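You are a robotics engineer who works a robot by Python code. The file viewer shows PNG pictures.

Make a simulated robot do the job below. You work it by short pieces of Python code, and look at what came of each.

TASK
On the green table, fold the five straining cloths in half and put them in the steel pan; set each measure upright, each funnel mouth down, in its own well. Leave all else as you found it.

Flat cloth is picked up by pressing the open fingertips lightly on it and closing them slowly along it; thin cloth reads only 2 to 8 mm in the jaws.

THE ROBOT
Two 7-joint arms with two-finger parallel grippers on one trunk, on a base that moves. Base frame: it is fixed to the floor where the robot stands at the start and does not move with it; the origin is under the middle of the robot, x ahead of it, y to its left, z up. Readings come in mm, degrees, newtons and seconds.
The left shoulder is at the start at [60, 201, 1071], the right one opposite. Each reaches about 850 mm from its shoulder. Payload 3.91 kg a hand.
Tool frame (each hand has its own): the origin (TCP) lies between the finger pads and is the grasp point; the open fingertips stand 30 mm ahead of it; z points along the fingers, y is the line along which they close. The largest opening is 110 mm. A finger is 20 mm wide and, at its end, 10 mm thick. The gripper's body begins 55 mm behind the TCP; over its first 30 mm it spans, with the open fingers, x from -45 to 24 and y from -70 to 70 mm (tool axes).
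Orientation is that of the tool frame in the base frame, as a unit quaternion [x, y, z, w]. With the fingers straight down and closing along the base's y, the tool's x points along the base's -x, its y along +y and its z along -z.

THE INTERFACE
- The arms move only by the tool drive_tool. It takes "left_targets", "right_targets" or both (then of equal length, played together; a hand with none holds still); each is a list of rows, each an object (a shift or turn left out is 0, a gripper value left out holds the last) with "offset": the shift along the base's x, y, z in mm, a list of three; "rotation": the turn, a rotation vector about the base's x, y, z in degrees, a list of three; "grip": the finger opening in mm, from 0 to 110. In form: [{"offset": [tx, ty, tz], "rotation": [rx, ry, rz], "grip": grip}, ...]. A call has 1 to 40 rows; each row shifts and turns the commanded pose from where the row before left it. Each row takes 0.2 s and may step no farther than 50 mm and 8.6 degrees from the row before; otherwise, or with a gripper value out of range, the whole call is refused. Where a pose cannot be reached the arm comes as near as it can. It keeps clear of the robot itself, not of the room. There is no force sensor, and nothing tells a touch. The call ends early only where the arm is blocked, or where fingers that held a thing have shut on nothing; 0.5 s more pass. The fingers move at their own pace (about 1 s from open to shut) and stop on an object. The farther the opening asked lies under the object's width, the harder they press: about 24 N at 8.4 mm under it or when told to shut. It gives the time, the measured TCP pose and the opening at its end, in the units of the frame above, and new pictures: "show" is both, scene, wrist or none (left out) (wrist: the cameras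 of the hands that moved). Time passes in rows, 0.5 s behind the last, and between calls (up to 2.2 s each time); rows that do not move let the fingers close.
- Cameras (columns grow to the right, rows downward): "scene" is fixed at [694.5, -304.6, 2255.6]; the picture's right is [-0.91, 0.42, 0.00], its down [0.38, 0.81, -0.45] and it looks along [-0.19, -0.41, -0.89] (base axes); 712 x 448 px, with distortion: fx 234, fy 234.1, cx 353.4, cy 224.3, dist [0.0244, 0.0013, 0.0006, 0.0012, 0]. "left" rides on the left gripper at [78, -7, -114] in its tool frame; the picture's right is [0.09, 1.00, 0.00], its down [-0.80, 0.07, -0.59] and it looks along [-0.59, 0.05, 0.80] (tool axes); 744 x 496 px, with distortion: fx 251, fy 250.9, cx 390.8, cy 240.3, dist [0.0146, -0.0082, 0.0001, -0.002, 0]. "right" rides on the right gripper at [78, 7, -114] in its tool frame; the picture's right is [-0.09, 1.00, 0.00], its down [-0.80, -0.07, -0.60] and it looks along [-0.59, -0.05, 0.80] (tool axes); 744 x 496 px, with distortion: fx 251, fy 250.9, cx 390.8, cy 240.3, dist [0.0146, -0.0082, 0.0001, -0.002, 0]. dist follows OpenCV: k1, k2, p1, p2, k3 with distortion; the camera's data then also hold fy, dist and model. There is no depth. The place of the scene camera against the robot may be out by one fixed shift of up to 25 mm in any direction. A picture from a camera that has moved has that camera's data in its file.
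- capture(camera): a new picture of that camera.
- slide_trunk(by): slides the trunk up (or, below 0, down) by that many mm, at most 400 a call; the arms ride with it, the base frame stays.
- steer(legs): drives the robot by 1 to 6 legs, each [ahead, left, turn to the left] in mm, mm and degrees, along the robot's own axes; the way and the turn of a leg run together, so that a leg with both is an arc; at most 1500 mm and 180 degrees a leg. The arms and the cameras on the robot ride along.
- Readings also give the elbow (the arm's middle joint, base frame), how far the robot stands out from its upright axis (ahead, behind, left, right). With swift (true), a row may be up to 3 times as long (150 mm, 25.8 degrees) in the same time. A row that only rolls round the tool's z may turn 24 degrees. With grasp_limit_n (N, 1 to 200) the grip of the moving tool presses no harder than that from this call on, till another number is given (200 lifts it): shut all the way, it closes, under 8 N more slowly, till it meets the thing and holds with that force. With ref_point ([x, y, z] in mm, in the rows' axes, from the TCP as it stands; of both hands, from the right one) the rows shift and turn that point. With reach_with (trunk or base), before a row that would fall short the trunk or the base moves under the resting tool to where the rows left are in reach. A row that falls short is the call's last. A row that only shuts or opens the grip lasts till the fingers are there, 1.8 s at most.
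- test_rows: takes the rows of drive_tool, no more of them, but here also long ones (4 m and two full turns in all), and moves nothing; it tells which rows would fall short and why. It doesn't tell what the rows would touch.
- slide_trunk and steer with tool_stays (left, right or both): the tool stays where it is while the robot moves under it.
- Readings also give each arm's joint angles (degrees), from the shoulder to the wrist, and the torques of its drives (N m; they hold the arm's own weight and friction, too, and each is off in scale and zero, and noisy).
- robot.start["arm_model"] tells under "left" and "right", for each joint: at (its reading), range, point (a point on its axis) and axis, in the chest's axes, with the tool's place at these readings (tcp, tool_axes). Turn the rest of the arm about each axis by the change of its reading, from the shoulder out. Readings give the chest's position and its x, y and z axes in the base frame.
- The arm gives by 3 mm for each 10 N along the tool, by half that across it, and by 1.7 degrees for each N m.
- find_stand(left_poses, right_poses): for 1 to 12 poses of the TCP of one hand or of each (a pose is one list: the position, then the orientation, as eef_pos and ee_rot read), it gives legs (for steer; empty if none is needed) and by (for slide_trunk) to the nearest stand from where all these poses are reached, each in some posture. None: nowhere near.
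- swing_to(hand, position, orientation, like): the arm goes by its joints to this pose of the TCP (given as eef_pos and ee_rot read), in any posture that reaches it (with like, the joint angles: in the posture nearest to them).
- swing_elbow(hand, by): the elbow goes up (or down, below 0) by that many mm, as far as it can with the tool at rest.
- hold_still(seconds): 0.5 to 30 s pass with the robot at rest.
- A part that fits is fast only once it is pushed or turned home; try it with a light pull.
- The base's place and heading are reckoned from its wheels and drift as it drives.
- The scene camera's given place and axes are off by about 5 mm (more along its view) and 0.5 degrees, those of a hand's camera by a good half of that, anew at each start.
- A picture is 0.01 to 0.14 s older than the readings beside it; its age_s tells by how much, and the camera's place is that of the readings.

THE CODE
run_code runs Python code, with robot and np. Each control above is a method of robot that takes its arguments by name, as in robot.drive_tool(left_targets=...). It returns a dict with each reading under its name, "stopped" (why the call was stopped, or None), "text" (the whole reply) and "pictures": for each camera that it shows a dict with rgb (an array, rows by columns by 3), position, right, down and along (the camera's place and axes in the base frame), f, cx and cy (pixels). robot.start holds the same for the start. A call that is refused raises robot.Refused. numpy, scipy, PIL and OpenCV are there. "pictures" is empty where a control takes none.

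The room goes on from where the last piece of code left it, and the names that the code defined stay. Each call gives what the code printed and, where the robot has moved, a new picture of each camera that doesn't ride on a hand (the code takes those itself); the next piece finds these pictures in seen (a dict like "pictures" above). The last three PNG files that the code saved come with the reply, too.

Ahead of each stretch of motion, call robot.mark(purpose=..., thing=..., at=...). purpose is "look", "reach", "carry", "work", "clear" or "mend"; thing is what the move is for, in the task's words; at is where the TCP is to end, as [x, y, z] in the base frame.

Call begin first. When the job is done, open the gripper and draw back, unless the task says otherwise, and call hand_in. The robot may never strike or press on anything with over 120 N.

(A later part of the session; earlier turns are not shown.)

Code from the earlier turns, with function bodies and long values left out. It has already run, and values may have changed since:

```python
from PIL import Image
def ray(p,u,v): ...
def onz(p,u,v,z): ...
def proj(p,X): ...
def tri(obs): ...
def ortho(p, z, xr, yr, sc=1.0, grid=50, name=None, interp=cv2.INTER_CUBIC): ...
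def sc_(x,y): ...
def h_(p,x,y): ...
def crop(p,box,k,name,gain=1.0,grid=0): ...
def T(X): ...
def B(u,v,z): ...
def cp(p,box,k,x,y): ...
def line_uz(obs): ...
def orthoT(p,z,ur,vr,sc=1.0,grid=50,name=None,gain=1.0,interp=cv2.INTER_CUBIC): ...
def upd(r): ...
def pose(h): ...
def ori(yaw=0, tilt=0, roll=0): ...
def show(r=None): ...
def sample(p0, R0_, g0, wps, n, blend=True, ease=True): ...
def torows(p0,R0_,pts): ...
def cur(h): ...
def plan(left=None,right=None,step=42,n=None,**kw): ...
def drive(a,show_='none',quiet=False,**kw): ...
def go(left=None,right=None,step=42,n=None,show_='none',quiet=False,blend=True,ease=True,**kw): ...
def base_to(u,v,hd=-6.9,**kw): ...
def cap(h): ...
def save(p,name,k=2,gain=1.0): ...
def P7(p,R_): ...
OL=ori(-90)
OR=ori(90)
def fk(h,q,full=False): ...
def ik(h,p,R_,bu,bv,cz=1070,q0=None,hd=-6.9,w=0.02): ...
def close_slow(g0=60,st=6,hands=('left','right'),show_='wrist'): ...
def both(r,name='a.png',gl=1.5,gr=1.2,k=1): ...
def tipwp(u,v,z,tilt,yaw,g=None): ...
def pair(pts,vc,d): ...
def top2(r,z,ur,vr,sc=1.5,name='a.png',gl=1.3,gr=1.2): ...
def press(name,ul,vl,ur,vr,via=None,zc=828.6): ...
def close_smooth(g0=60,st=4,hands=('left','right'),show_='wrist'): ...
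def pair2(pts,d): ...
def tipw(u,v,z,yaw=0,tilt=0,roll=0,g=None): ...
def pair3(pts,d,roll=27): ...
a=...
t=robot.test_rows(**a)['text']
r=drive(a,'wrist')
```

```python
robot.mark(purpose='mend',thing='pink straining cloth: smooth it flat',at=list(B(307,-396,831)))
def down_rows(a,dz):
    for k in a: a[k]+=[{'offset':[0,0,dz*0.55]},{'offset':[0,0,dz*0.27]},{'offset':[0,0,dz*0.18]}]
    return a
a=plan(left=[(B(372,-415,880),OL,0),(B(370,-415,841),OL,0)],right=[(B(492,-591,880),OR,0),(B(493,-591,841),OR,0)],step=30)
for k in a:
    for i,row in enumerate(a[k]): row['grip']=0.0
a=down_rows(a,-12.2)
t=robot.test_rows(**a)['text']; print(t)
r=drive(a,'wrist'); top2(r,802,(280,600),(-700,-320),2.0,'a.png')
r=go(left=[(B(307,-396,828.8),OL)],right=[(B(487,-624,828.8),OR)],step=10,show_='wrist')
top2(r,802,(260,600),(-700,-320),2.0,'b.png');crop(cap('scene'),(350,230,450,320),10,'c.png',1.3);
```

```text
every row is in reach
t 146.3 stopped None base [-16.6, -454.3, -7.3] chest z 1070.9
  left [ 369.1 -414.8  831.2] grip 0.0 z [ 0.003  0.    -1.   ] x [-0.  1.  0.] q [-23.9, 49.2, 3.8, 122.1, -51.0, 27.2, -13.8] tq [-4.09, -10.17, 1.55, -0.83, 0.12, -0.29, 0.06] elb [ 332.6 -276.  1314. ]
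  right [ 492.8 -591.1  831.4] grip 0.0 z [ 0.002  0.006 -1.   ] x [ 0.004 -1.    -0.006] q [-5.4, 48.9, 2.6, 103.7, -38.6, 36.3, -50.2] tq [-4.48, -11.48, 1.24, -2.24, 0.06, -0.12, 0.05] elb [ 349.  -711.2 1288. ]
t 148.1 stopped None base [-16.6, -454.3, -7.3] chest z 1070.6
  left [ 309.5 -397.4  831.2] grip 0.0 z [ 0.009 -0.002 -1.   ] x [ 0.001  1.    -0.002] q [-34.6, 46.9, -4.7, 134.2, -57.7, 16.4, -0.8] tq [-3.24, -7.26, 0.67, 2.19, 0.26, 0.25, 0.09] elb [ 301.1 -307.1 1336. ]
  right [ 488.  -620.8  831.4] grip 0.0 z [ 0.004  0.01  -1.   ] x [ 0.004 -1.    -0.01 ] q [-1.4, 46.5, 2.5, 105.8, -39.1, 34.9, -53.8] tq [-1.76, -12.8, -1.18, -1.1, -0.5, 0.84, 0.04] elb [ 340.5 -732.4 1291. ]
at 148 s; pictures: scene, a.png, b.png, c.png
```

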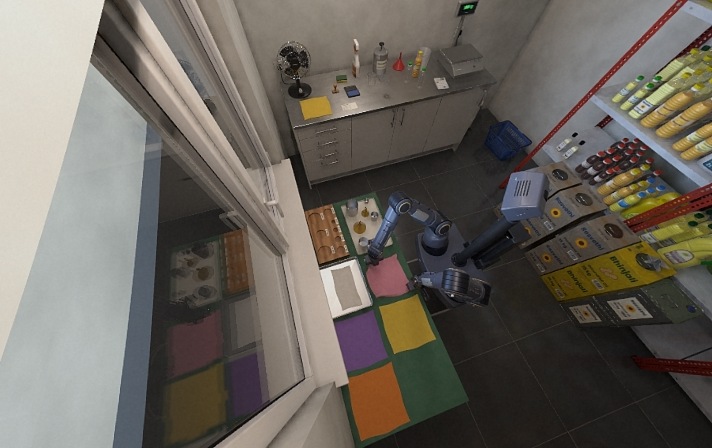

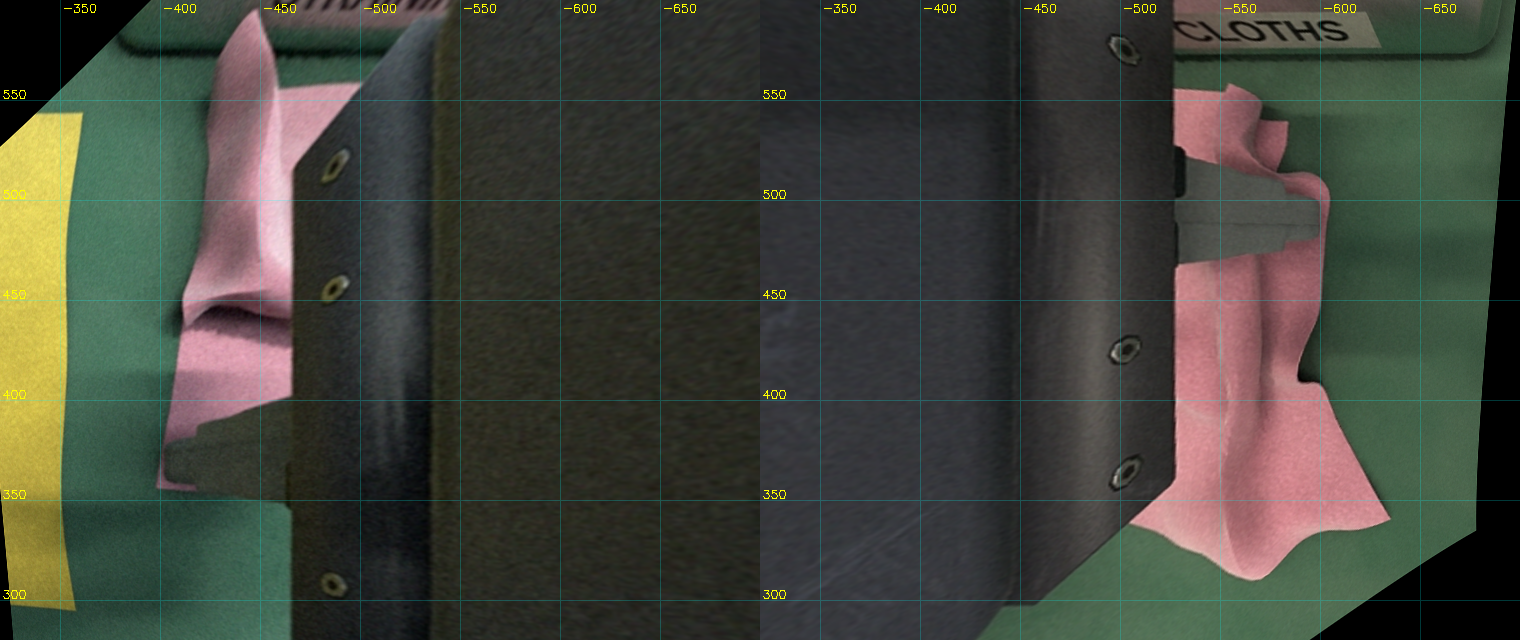

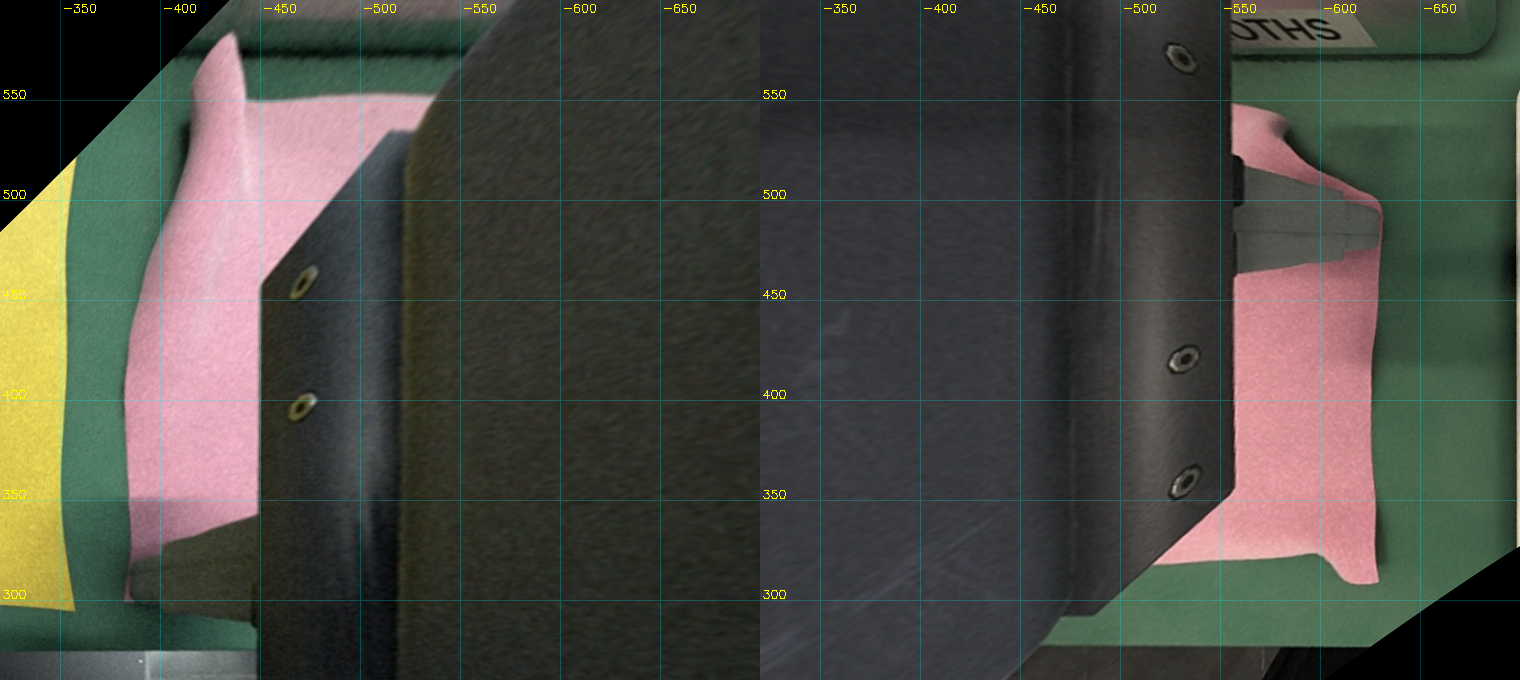

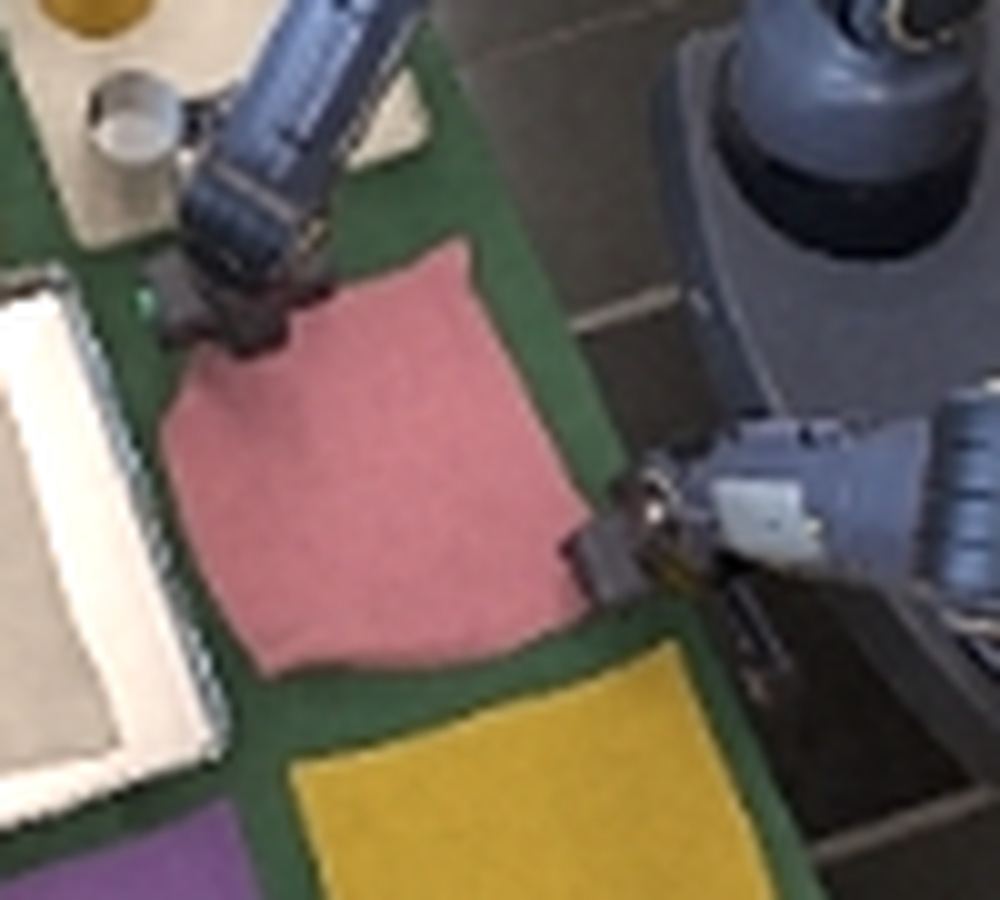

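```python
a=plan(left=[(B(309,-397,870),OL,10),(B(360,-405,905),OL,30),(B(424,-414,905),OL,46)],right=[(B(488,-621,870),OR,10),(B(460,-610,905),OR,30),(B(424,-600,905),OR,46)],step=36)
r=drive(a,'wrist')
crop(r['pictures']['left'],(170,90,620,290),3,'a.png',1.3);crop(r['pictures']['right'],(170,100,620,300),3,'b.png',1.3);
top2(r,801.5,(260,600),(-700,-320),2.0,'c.png')
```

```text
t 149.9 stopped None base [-16.6, -454.3, -7.3] chest z 1070.5
  left [ 423.9 -413.7  905. ] grip 46.0 z [-0.001 -0.001 -1.   ] x [-0.     1.    -0.001] q [-16.6, 40.6, 12.5, 112.2, -38.5, 44.4, -31.1] tq [-4.84, -12.98, 2.33, -3.35, -0.04, -0.1, 0.1] elb [ 309.3 -225.5 1332.9]
  right [ 423.8 -599.4  905. ] grip 46.4 z [ 0.003  0.    -1.   ] x [ 0.002 -1.    -0.   ] q [-7.6, 31.7, 5.4, 118.6, -36.4, 40.1, -48.0] tq [-3.66, -10.84, 1.91, -3.38, 0.09, 0.14, 0.03] elb [ 271.1 -733.7 1349. ]
at 150 s; pictures: scene, a.png, b.png, c.png
```

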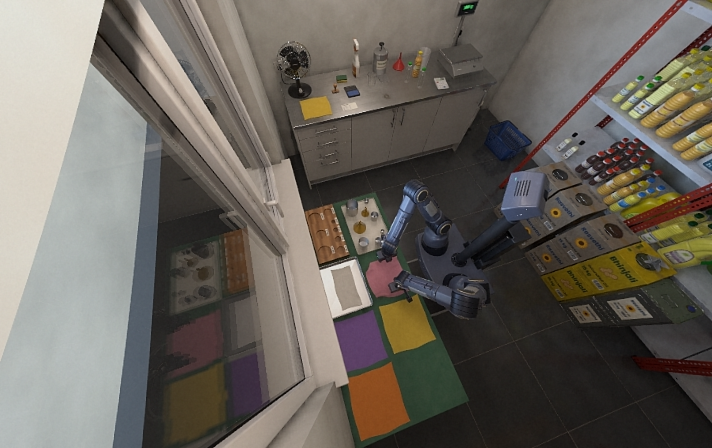

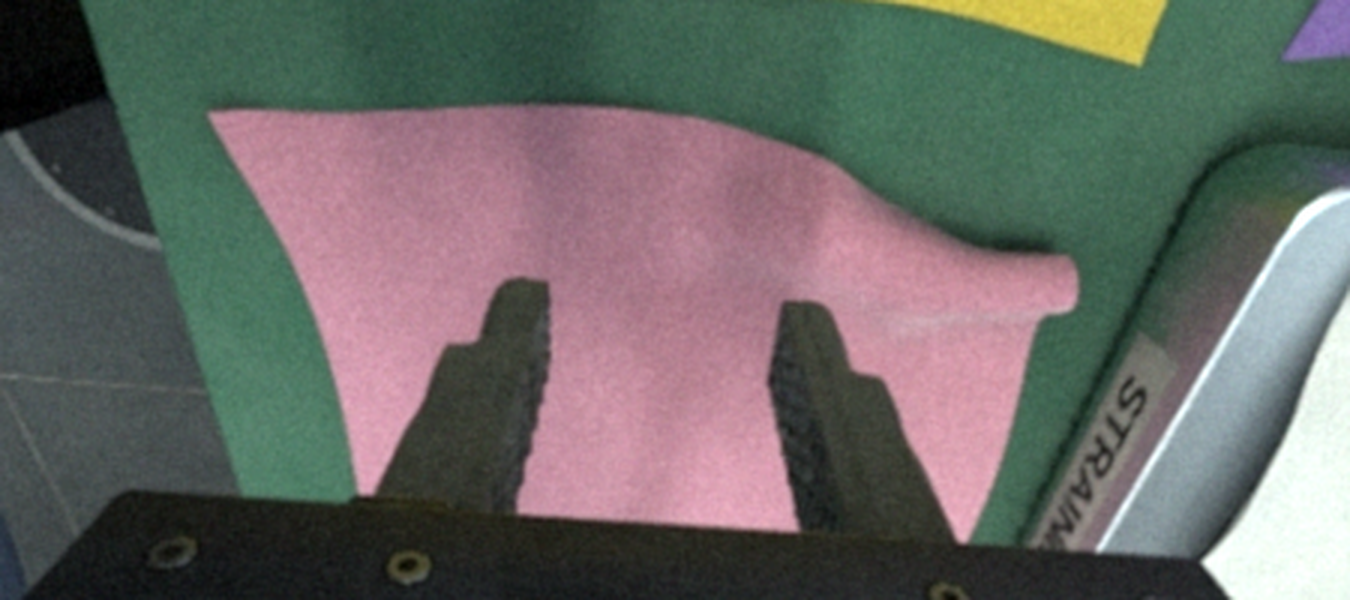

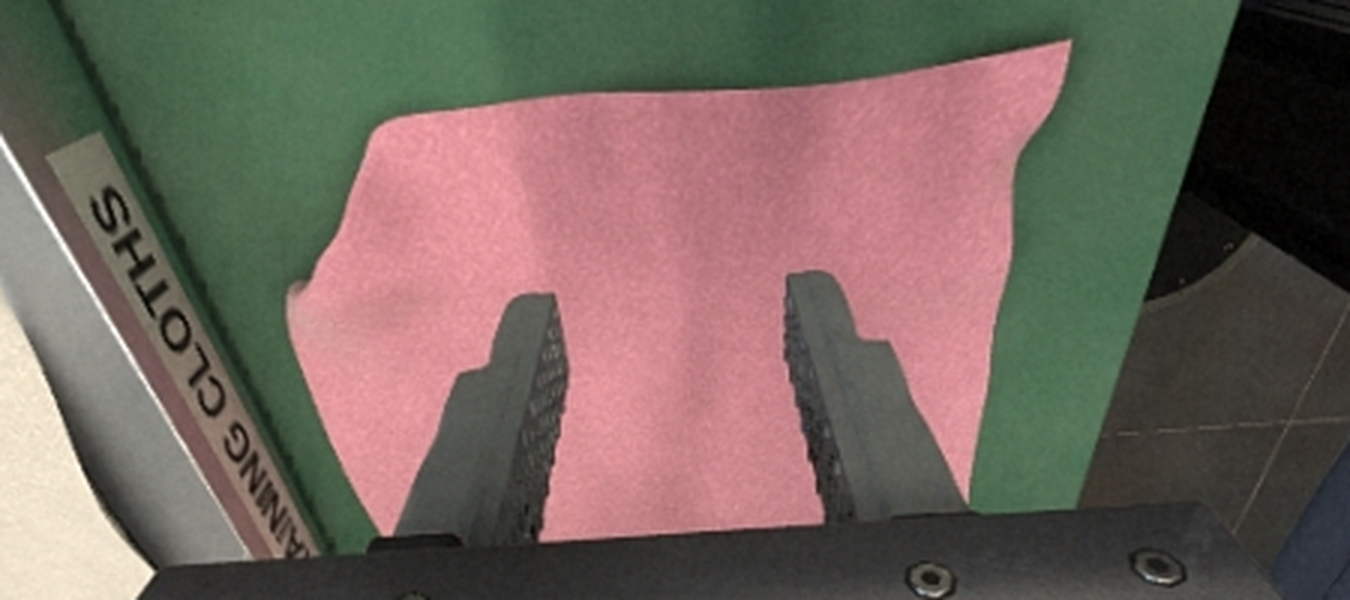

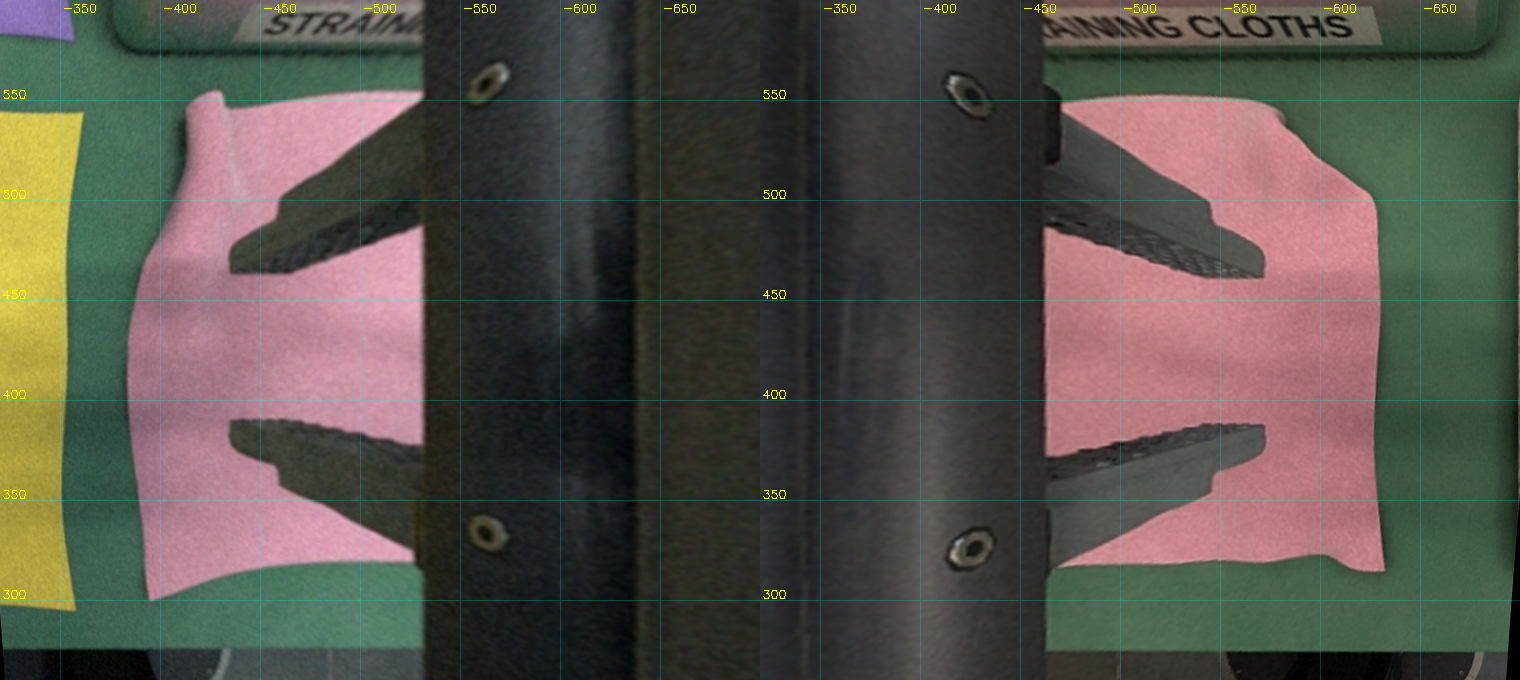

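```python
robot.mark(purpose='work',thing='pink straining cloth: pinch the middle line',at=list(B(426,-414,831)))
a=plan(left=[(B(426,-413,875),ori(-87)),(B(426,-413,840),ori(-87))],right=[(B(435,-598,875),ori(93)),(B(435,-598,840),ori(93))],step=30)
a=down_rows(a,-11.8)
r=drive(a,'wrist')
def strip(P,h,ur,vr,sc,g=1.35): return np.hstack([orthoT(p[h],801.5,ur,vr,sc,50,None,g) for p in P])
P=[r['pictures']]
for g in (39,32,25):
    r=drive({h+'_targets':[{'grip':float(g)}] for h in ('left','right')},'wrist',quiet=True); P.append(r['pictures']); print(r['left_grip_width'],r['right_grip_width'],r['left_joint torques'][4:6],r['right_joint torques'][4:6])
Image.fromarray(strip(P,'left',(285,565),(-475,-365),3.3)).save('a.png');Image.fromarray(strip(P,'right',(285,565),(-645,-535),3.3)).save('b.png')
```

```text
t 151.4 stopped None base [-16.6, -454.3, -7.3] chest z 1070.9
  left [ 425.9 -413.1  831.1] grip 46.0 z [ 0.  0. -1.] x [-0.053  0.999  0.   ] q [-18.3, 51.3, 5.3, 111.9, -45.0, 33.1, -23.2] tq [-4.6, -10.79, 1.66, -2.31, 0.07, -0.16, 0.08] elb [ 348.8 -260.  1298. ]
  right [ 435.1 -597.2  831.3] grip 46.4 z [ 0.    -0.003 -1.   ] x [ 0.051 -0.999  0.003] q [-7.8, 44.5, 0.0, 116.1, -43.8, 29.5, -45.1] tq [-4.24, -9.89, 1.31, -1.94, 0.08, -0.24, 0.09] elb [ 329.7 -710.5 1309. ]
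39.1 39.5 [0.02, -0.25] [0.1, -0.16]
STOPPED stopped in row 1 (right hand): the held thing left the tool; the commanded pose is now the measured one
time_s: 153.7
left_eef_pos: [373.7, -461.7, 831.2]
left_ee_rot: [0.731, 0.682, 0.002, 0.0]
left_grip_width: 31.5
left_joint angles: [-18.5, 51.2, 5.2, 111.9, -45.0, 33.3, -23.1]
left_joint torques: [-4.64, -12.77, 1.94, -2.21, 0.0, -0.12, 0.08]
left_elbow: [314.0, -301.0, 1298.0]
right_eef_pos: [360.6, -644.5, 831.5]
right_ee_rot: [-0.682, 0.731, -0.001, -0.001]
right_grip_width: 32.3
right_joint angles: [-8.0, 44.4, 0.0, 116.1, -43.8, 29.7, -45.0]
right_joint torques: [-4.87, -13.66, 1.4, -1.71, 0.01, 0.0, 0.06]
right_elbow: [242.0, -744.0, 1309.0]
left joints allow a turn about the tool's z 
31.5 32.3 [0.0, -0.12] [0.01, 0.0]
24.7 24.3 [0.07, 0.05] [0.01, 0.01]
at 154 s; pictures: scene, a.png, b.png
```

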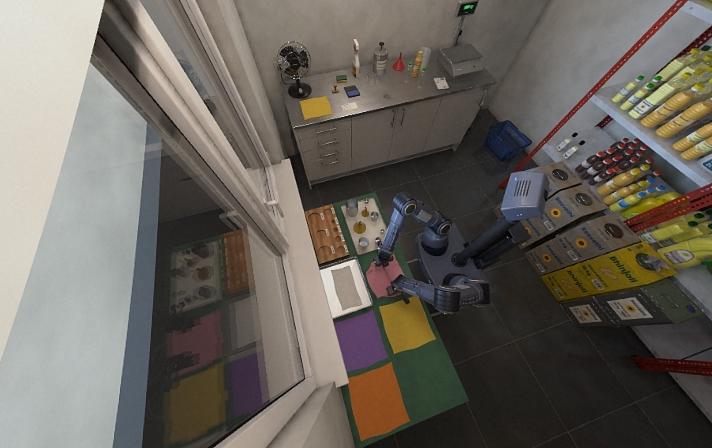

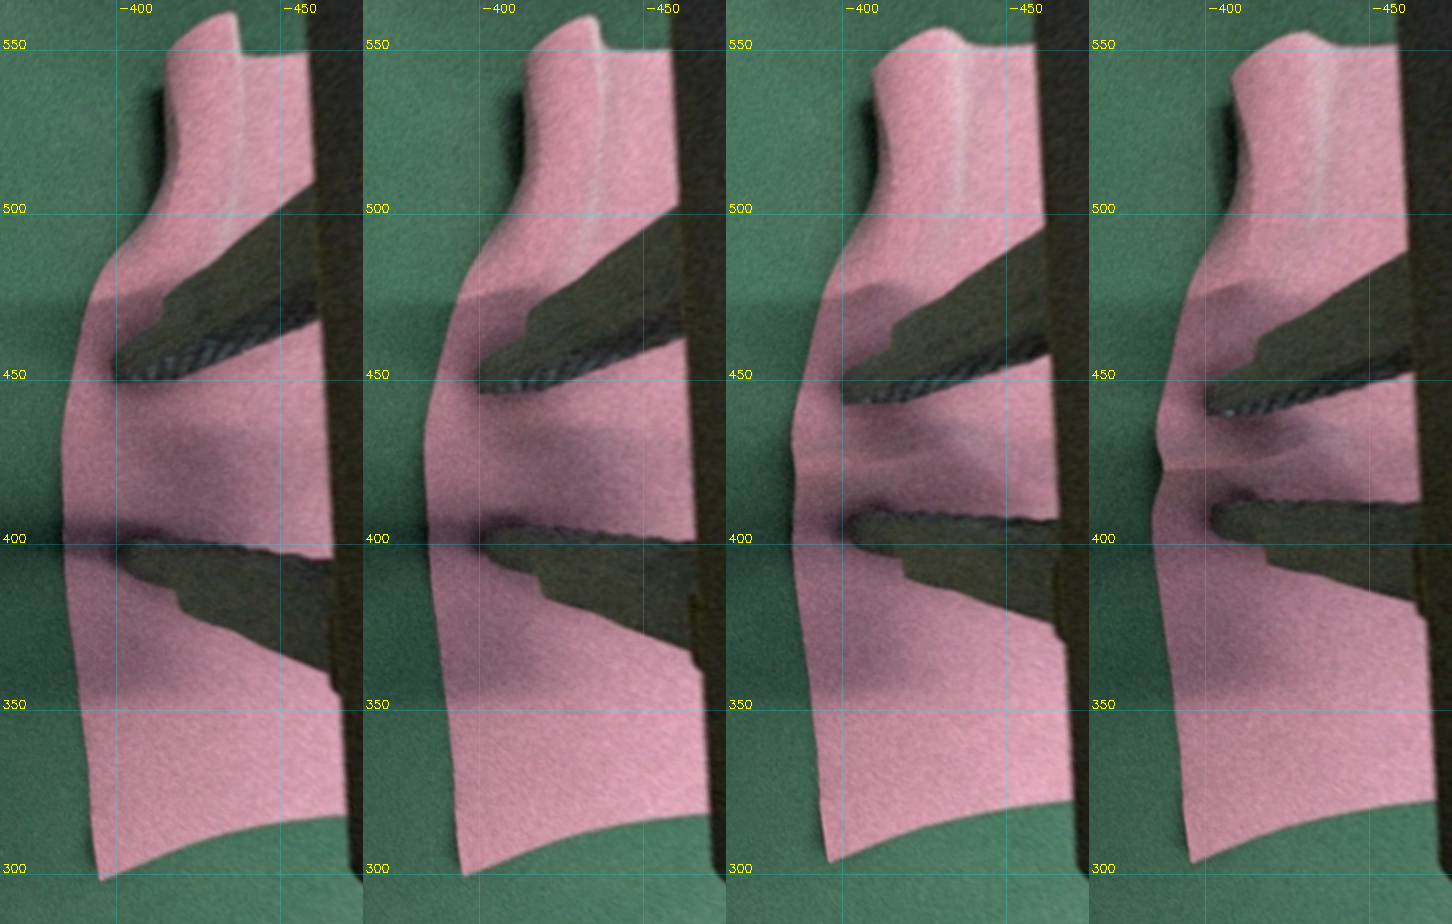

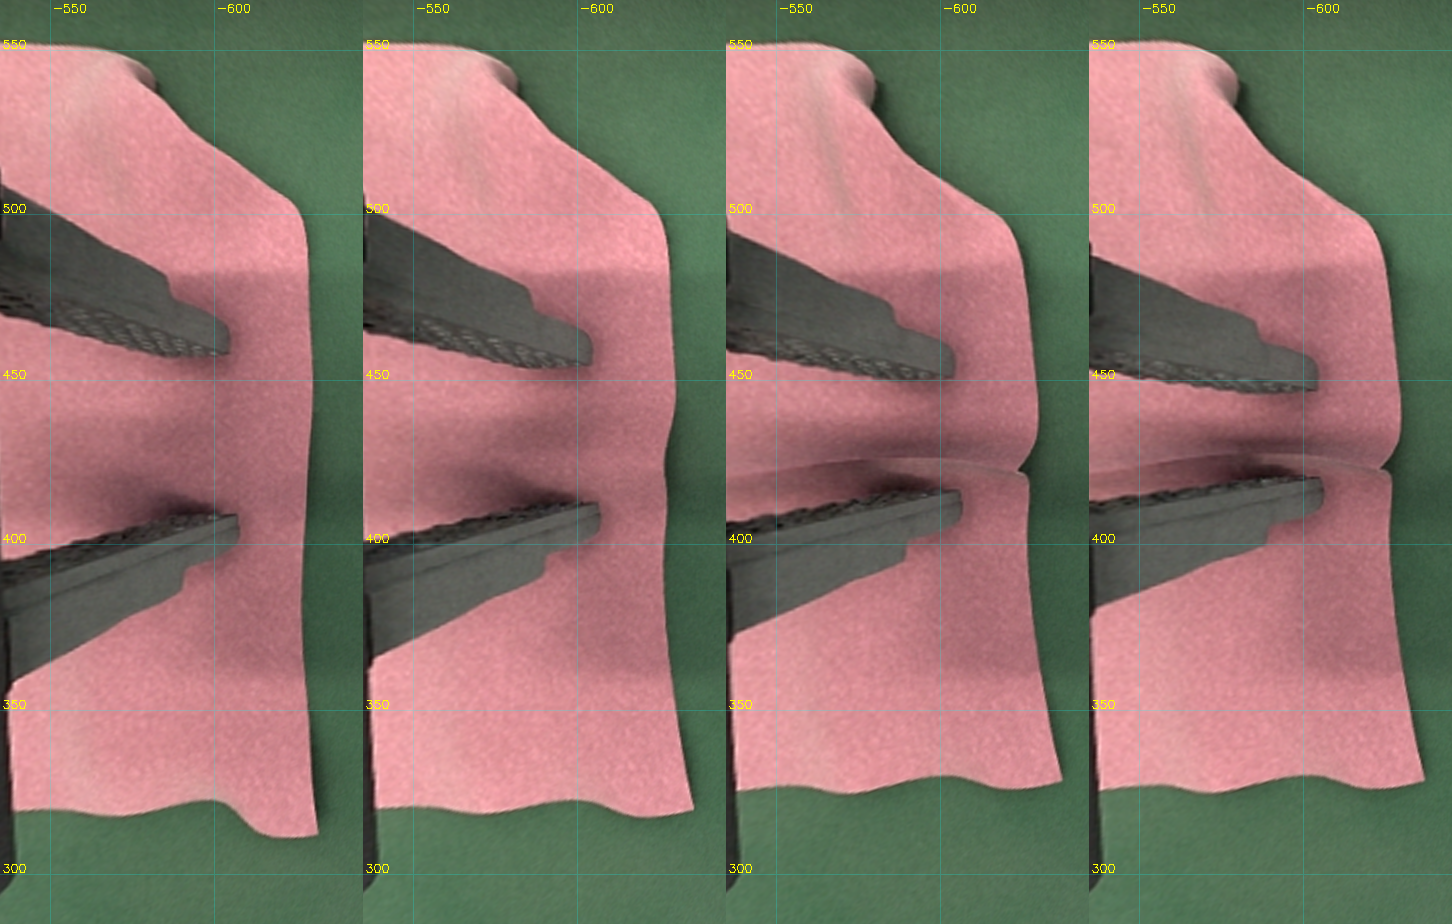

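```python
robot.mark(purpose='mend',thing='pink straining cloth: centre the right pinch',at=list(B(438,-598,831)))
ORp=ori(93)
rows=torows(*cur('right'),[(B(435,-598,828.6),ORp,None)])+[{'grip':float(g),'offset':[0,0,-0.01]} for g in (32,40,48,56,62)]+[{},{}]
r=drive({'right_targets':rows},'wrist'); P=[r['pictures']]
rows=torows(*cur('right'),[(B(435,-598,838),ORp,62),(B(438,-598,841),ORp,31)])+[{'grip':31.0}]
r=drive({'right_targets':rows},'wrist'); P.append(r['pictures'])
Image.fromarray(strip(P,'right',(285,565),(-650,-500),3.3)).save('b.png')
```

```text
t 156.7 stopped None base [-16.6, -454.3, -7.3] chest z 1070.6
  left [ 426.3 -413.4  831.2] grip 24.7 z [-0.     0.003 -1.   ] x [-0.051  0.999  0.003] q [-18.5, 51.2, 5.2, 111.8, -45.0, 33.3, -23.2] tq [-4.54, -13.2, 2.06, -2.1, 0.06, 0.04, 0.05] elb [ 348.9 -261.  1298. ]
  right [ 435.5 -598.   831.3] grip 61.6 z [ 0.    -0.003 -1.   ] x [ 0.054 -0.999  0.003] q [-7.7, 44.3, 0.0, 116.2, -43.9, 29.5, -45.3] tq [-4.1, -10.28, 1.1, -0.71, 0.14, 0.01, 0.09] elb [ 329.7 -710.5 1309. ]
t 157.9 stopped None base [-16.6, -454.3, -7.3] chest z 1070.5
  left [ 426.5 -413.5  831.2] grip 24.7 z [-0.     0.003 -1.   ] x [-0.051  0.999  0.003] q [-18.5, 51.2, 5.2, 111.9, -45.0, 33.3, -23.1] tq [-4.52, -12.91, 2.04, -2.26, 0.05, 0.01, 0.06] elb [ 347.9 -261.1 1298.1]
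  right [ 437.5 -598.6  840.6] grip 31.5 z [-0.001 -0.002 -1.   ] x [ 0.053 -0.999  0.001] q [-7.2, 42.9, 1.1, 115.9, -42.8, 31.4, -46.5] tq [-4.42, -13.3, 1.72, -2.07, 0.02, 0.06, 0.03] elb [ 323.2 -715.4 1313. ]
at 158 s; pictures: scene, b.png
```

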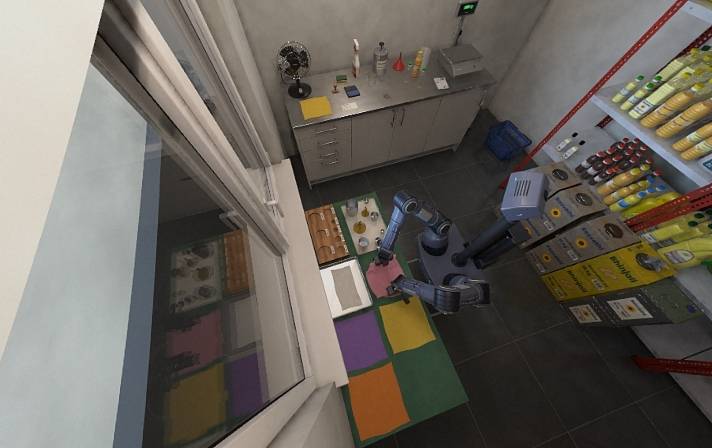

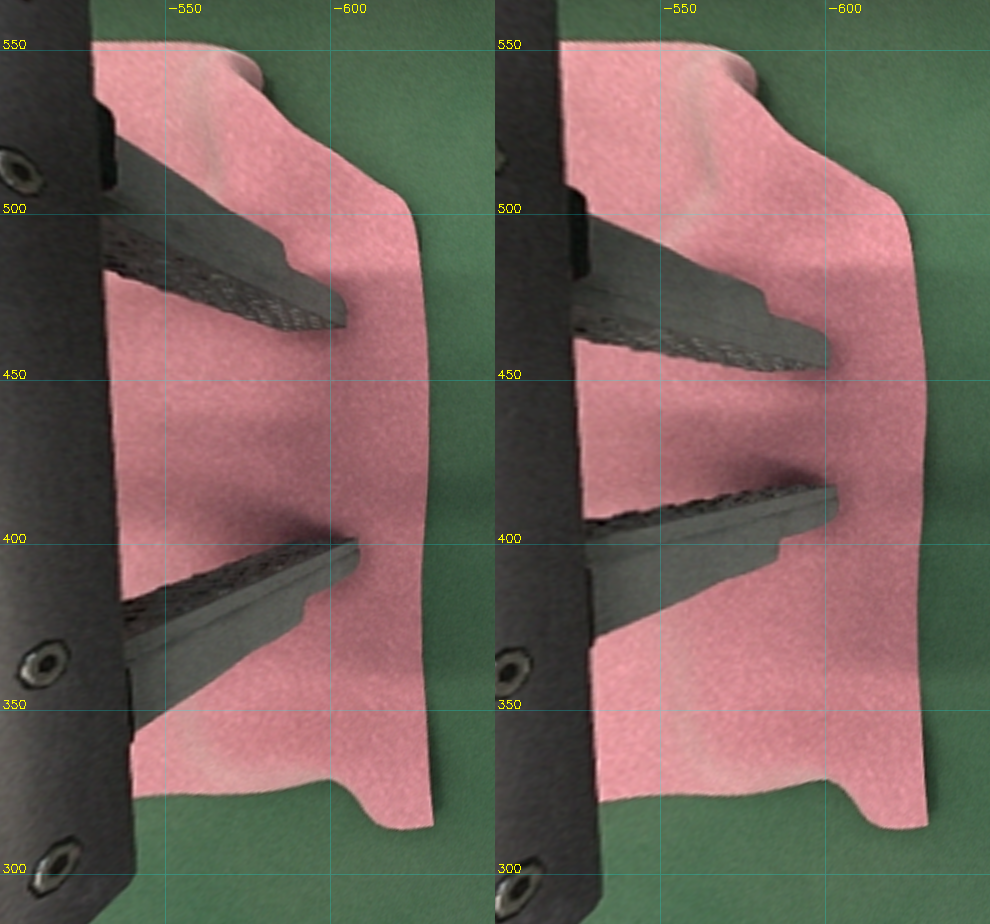

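```python
OLp=ori(-87)
rr=torows(*cur('right'),[(B(441.3,-599,836),ORp,None),(B(441.3,-599,831),ORp,None),(B(441.3,-599,828.3),ORp,None)])
rl=torows(*cur('left'),[(B(426.3,-413.4,830.5),OLp,None),(B(426.3,-413.4,829.5),OLp,None),(B(426.3,-413.4,828.3),OLp,None)])
r=drive({'left_targets':rl,'right_targets':rr},'wrist'); P=[r['pictures']]
for g in (24,16):
    r=drive({'right_targets':[{'grip':float(g+3.5),'offset':[0,0,-0.01]},{'grip':float(g),'offset':[0,0,-0.01]},{}]},'wrist',quiet=True); P.append(r['pictures']); print(r['right_grip_width'],r['right_joint torques'][4:6])
    if r['stopped']: break
Image.fromarray(strip(P,'right',(285,565),(-650,-510),3.3)).save('b.png')
```

```text
t 158.7 stopped None base [-16.6, -454.3, -7.3] chest z 1070.9
  left [ 426.4 -413.5  831.1] grip 24.7 z [ 0.003  0.003 -1.   ] x [-0.051  0.999  0.003] q [-18.6, 51.4, 5.1, 111.8, -45.1, 33.2, -23.1] tq [-4.08, -10.74, 1.56, -1.8, 0.09, -0.13, 0.05] elb [ 349. -262. 1298.]
  right [ 441.  -599.8  831.2] grip 31.2 z [ 0.    -0.003 -1.   ] x [ 0.053 -0.999  0.003] q [-7.0, 44.7, 0.4, 115.0, -43.6, 30.2, -46.3] tq [-4.06, -8.85, 0.8, -1.5, 0.02, -0.36, 0.11] elb [ 331.  -712.4 1307. ]
24.3 [0.05, -0.31]
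17.1 [-0.05, -0.52]
at 162 s; pictures: scene, b.png
```

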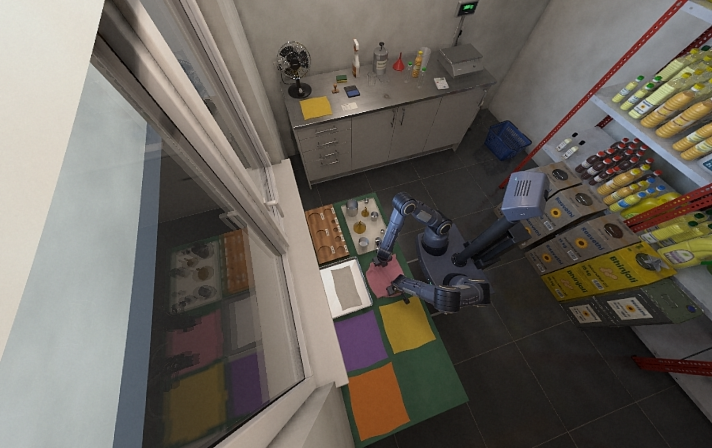

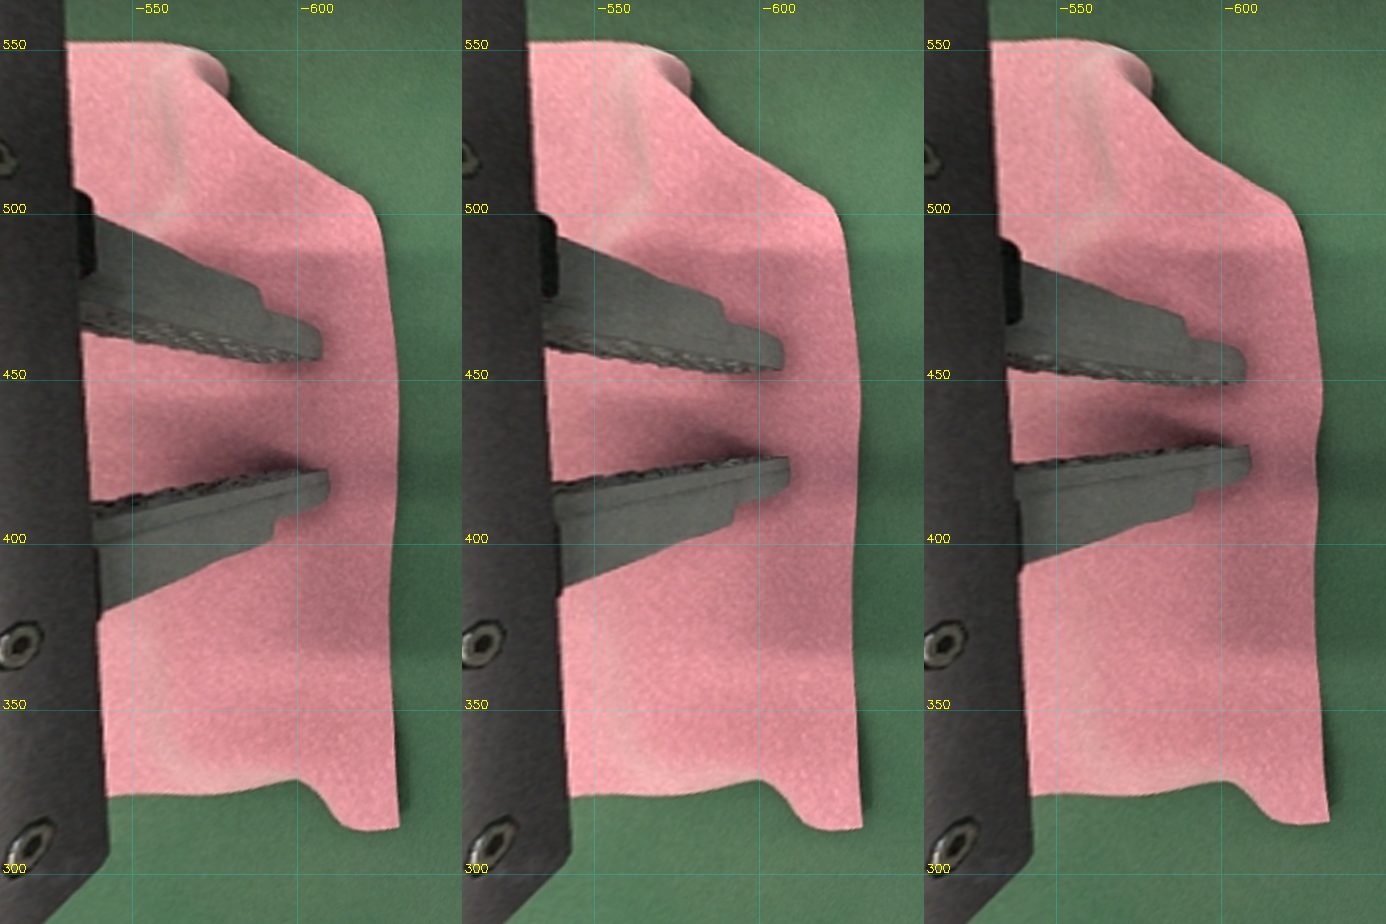

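```python
rl=[{'grip':20.0,'offset':[0,0,-0.01]},{'grip':16.0,'offset':[0,0,-0.01]},{'grip':12.0,'offset':[0,0,-0.01]},{'grip':0.0},{}]
rr=[{},{},{'grip':12.0,'offset':[0,0,-0.01]},{'grip':0.0},{}]
r=drive({'left_targets':rl,'right_targets':rr},'wrist')
top2(r,801.5,(260,600),(-700,-320),2.0,'c.png')
crop(r['pictures']['left'],(170,100,620,280),3,'a.png',1.5);crop(r['pictures']['right'],(170,110,620,290),3,'b.png',1.3);
```

```text
t 168.5 stopped None base [-16.6, -454.3, -7.3] chest z 1070.6
  left [ 425.8 -413.7  831.1] grip 3.8 z [ 0.003  0.003 -1.   ] x [-0.051  0.999  0.003] q [-18.7, 51.3, 5.1, 111.9, -45.1, 33.2, -23.0] tq [-3.94, -11.52, 1.34, -2.07, -0.06, -0.1, 0.05] elb [ 348.  -262.1 1298. ]
  right [ 441.1 -599.5  831.3] grip 8.4 z [ 0.002 -0.004 -1.   ] x [ 0.051 -0.999  0.004] q [-7.1, 44.7, 0.3, 114.9, -43.6, 30.2, -46.2] tq [-3.74, -9.64, 1.03, -1.29, 0.01, -0.34, 0.03] elb [ 331.  -712.4 1307. ]
at 169 s; pictures: scene, c.png, a.png, b.png
```

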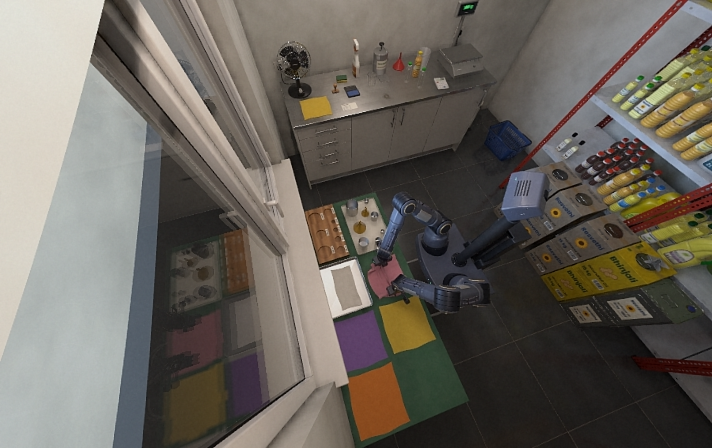

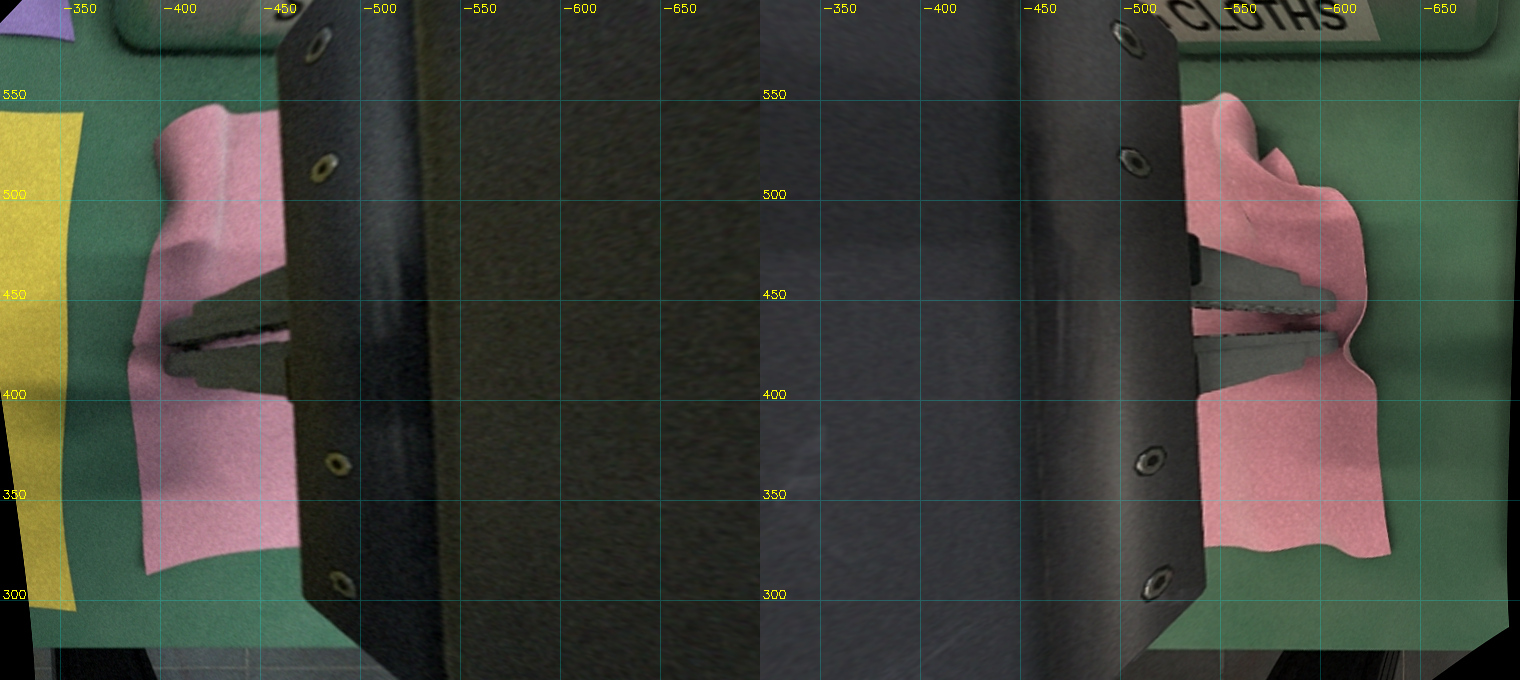

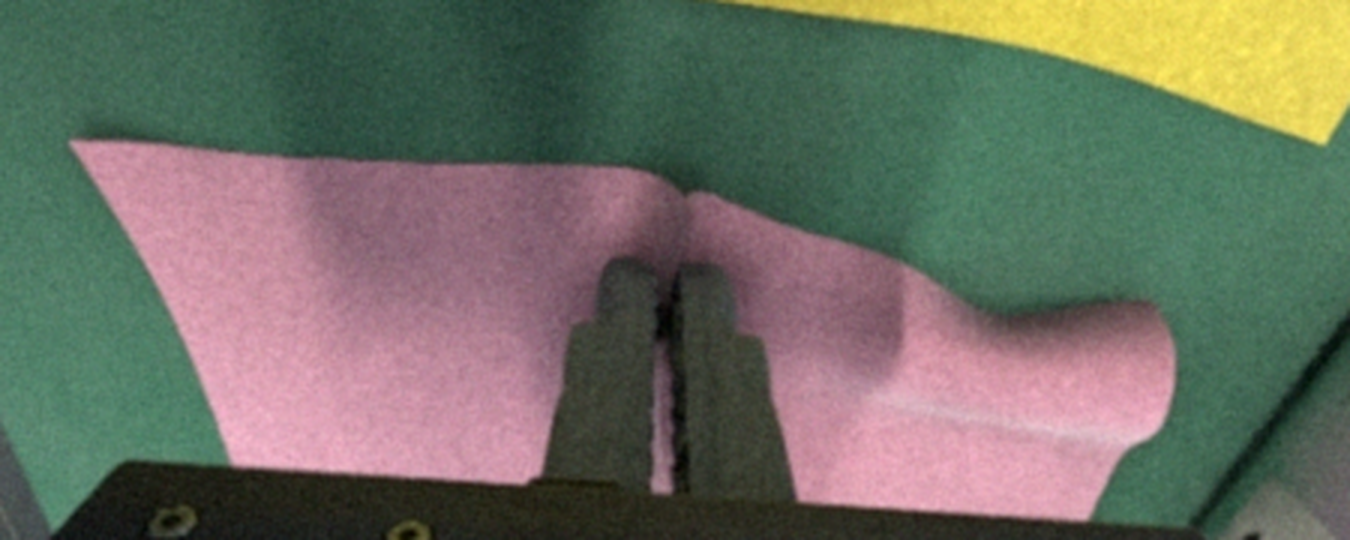

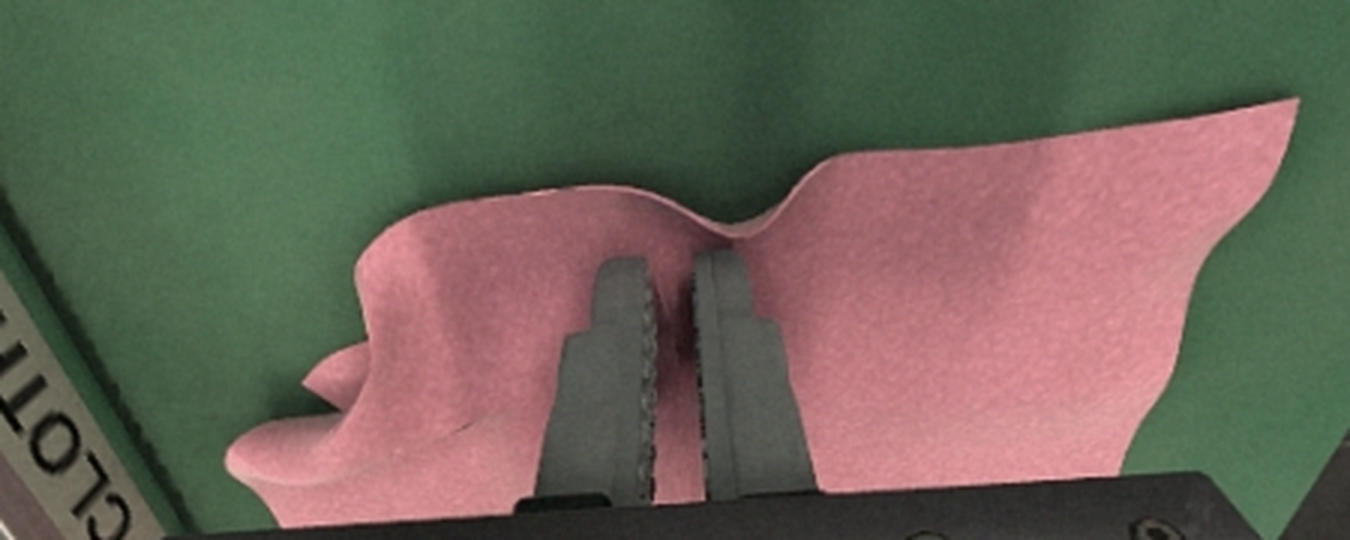

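```python
robot.mark(purpose='work',thing='pink straining cloth: fold in half',at=list(B(432,-413,990)))
r=go(left=[(B(428,-413.6,875),OLp)],right=[(B(440,-599,875),ORp)],step=9,show_='wrist')
top2(r,801.5,(260,600),(-700,-320),2.0,'c.png')
crop(r['pictures']['left'],(170,80,620,280),3,'a.png',1.5);crop(r['pictures']['right'],(170,90,620,290),3,'b.png',1.3);
```

```text
t 170.4 stopped None base [-16.6, -454.3, -7.3] chest z 1070.5
  left [ 428.  -413.8  874.7] grip 1.9 z [ 0.003  0.003 -1.   ] x [-0.051  0.999  0.003] q [-17.7, 45.0, 9.0, 111.9, -40.8, 39.9, -26.7] tq [-4.56, -13.45, 2.57, -2.93, 0.08, 0.06, 0.03] elb [ 326.3 -240.5 1320. ]
  right [ 440.2 -599.5  874.2] grip 1.9 z [ 0.    -0.003 -1.   ] x [ 0.053 -0.999  0.003] q [-6.4, 37.8, 4.2, 115.6, -39.4, 37.0, -49.6] tq [-4.33, -12.95, 2.01, -2.85, 0.04, 0.11, 0.05] elb [ 301.5 -727.  1330. ]
at 170 s; pictures: scene, c.png, a.png, b.png
```

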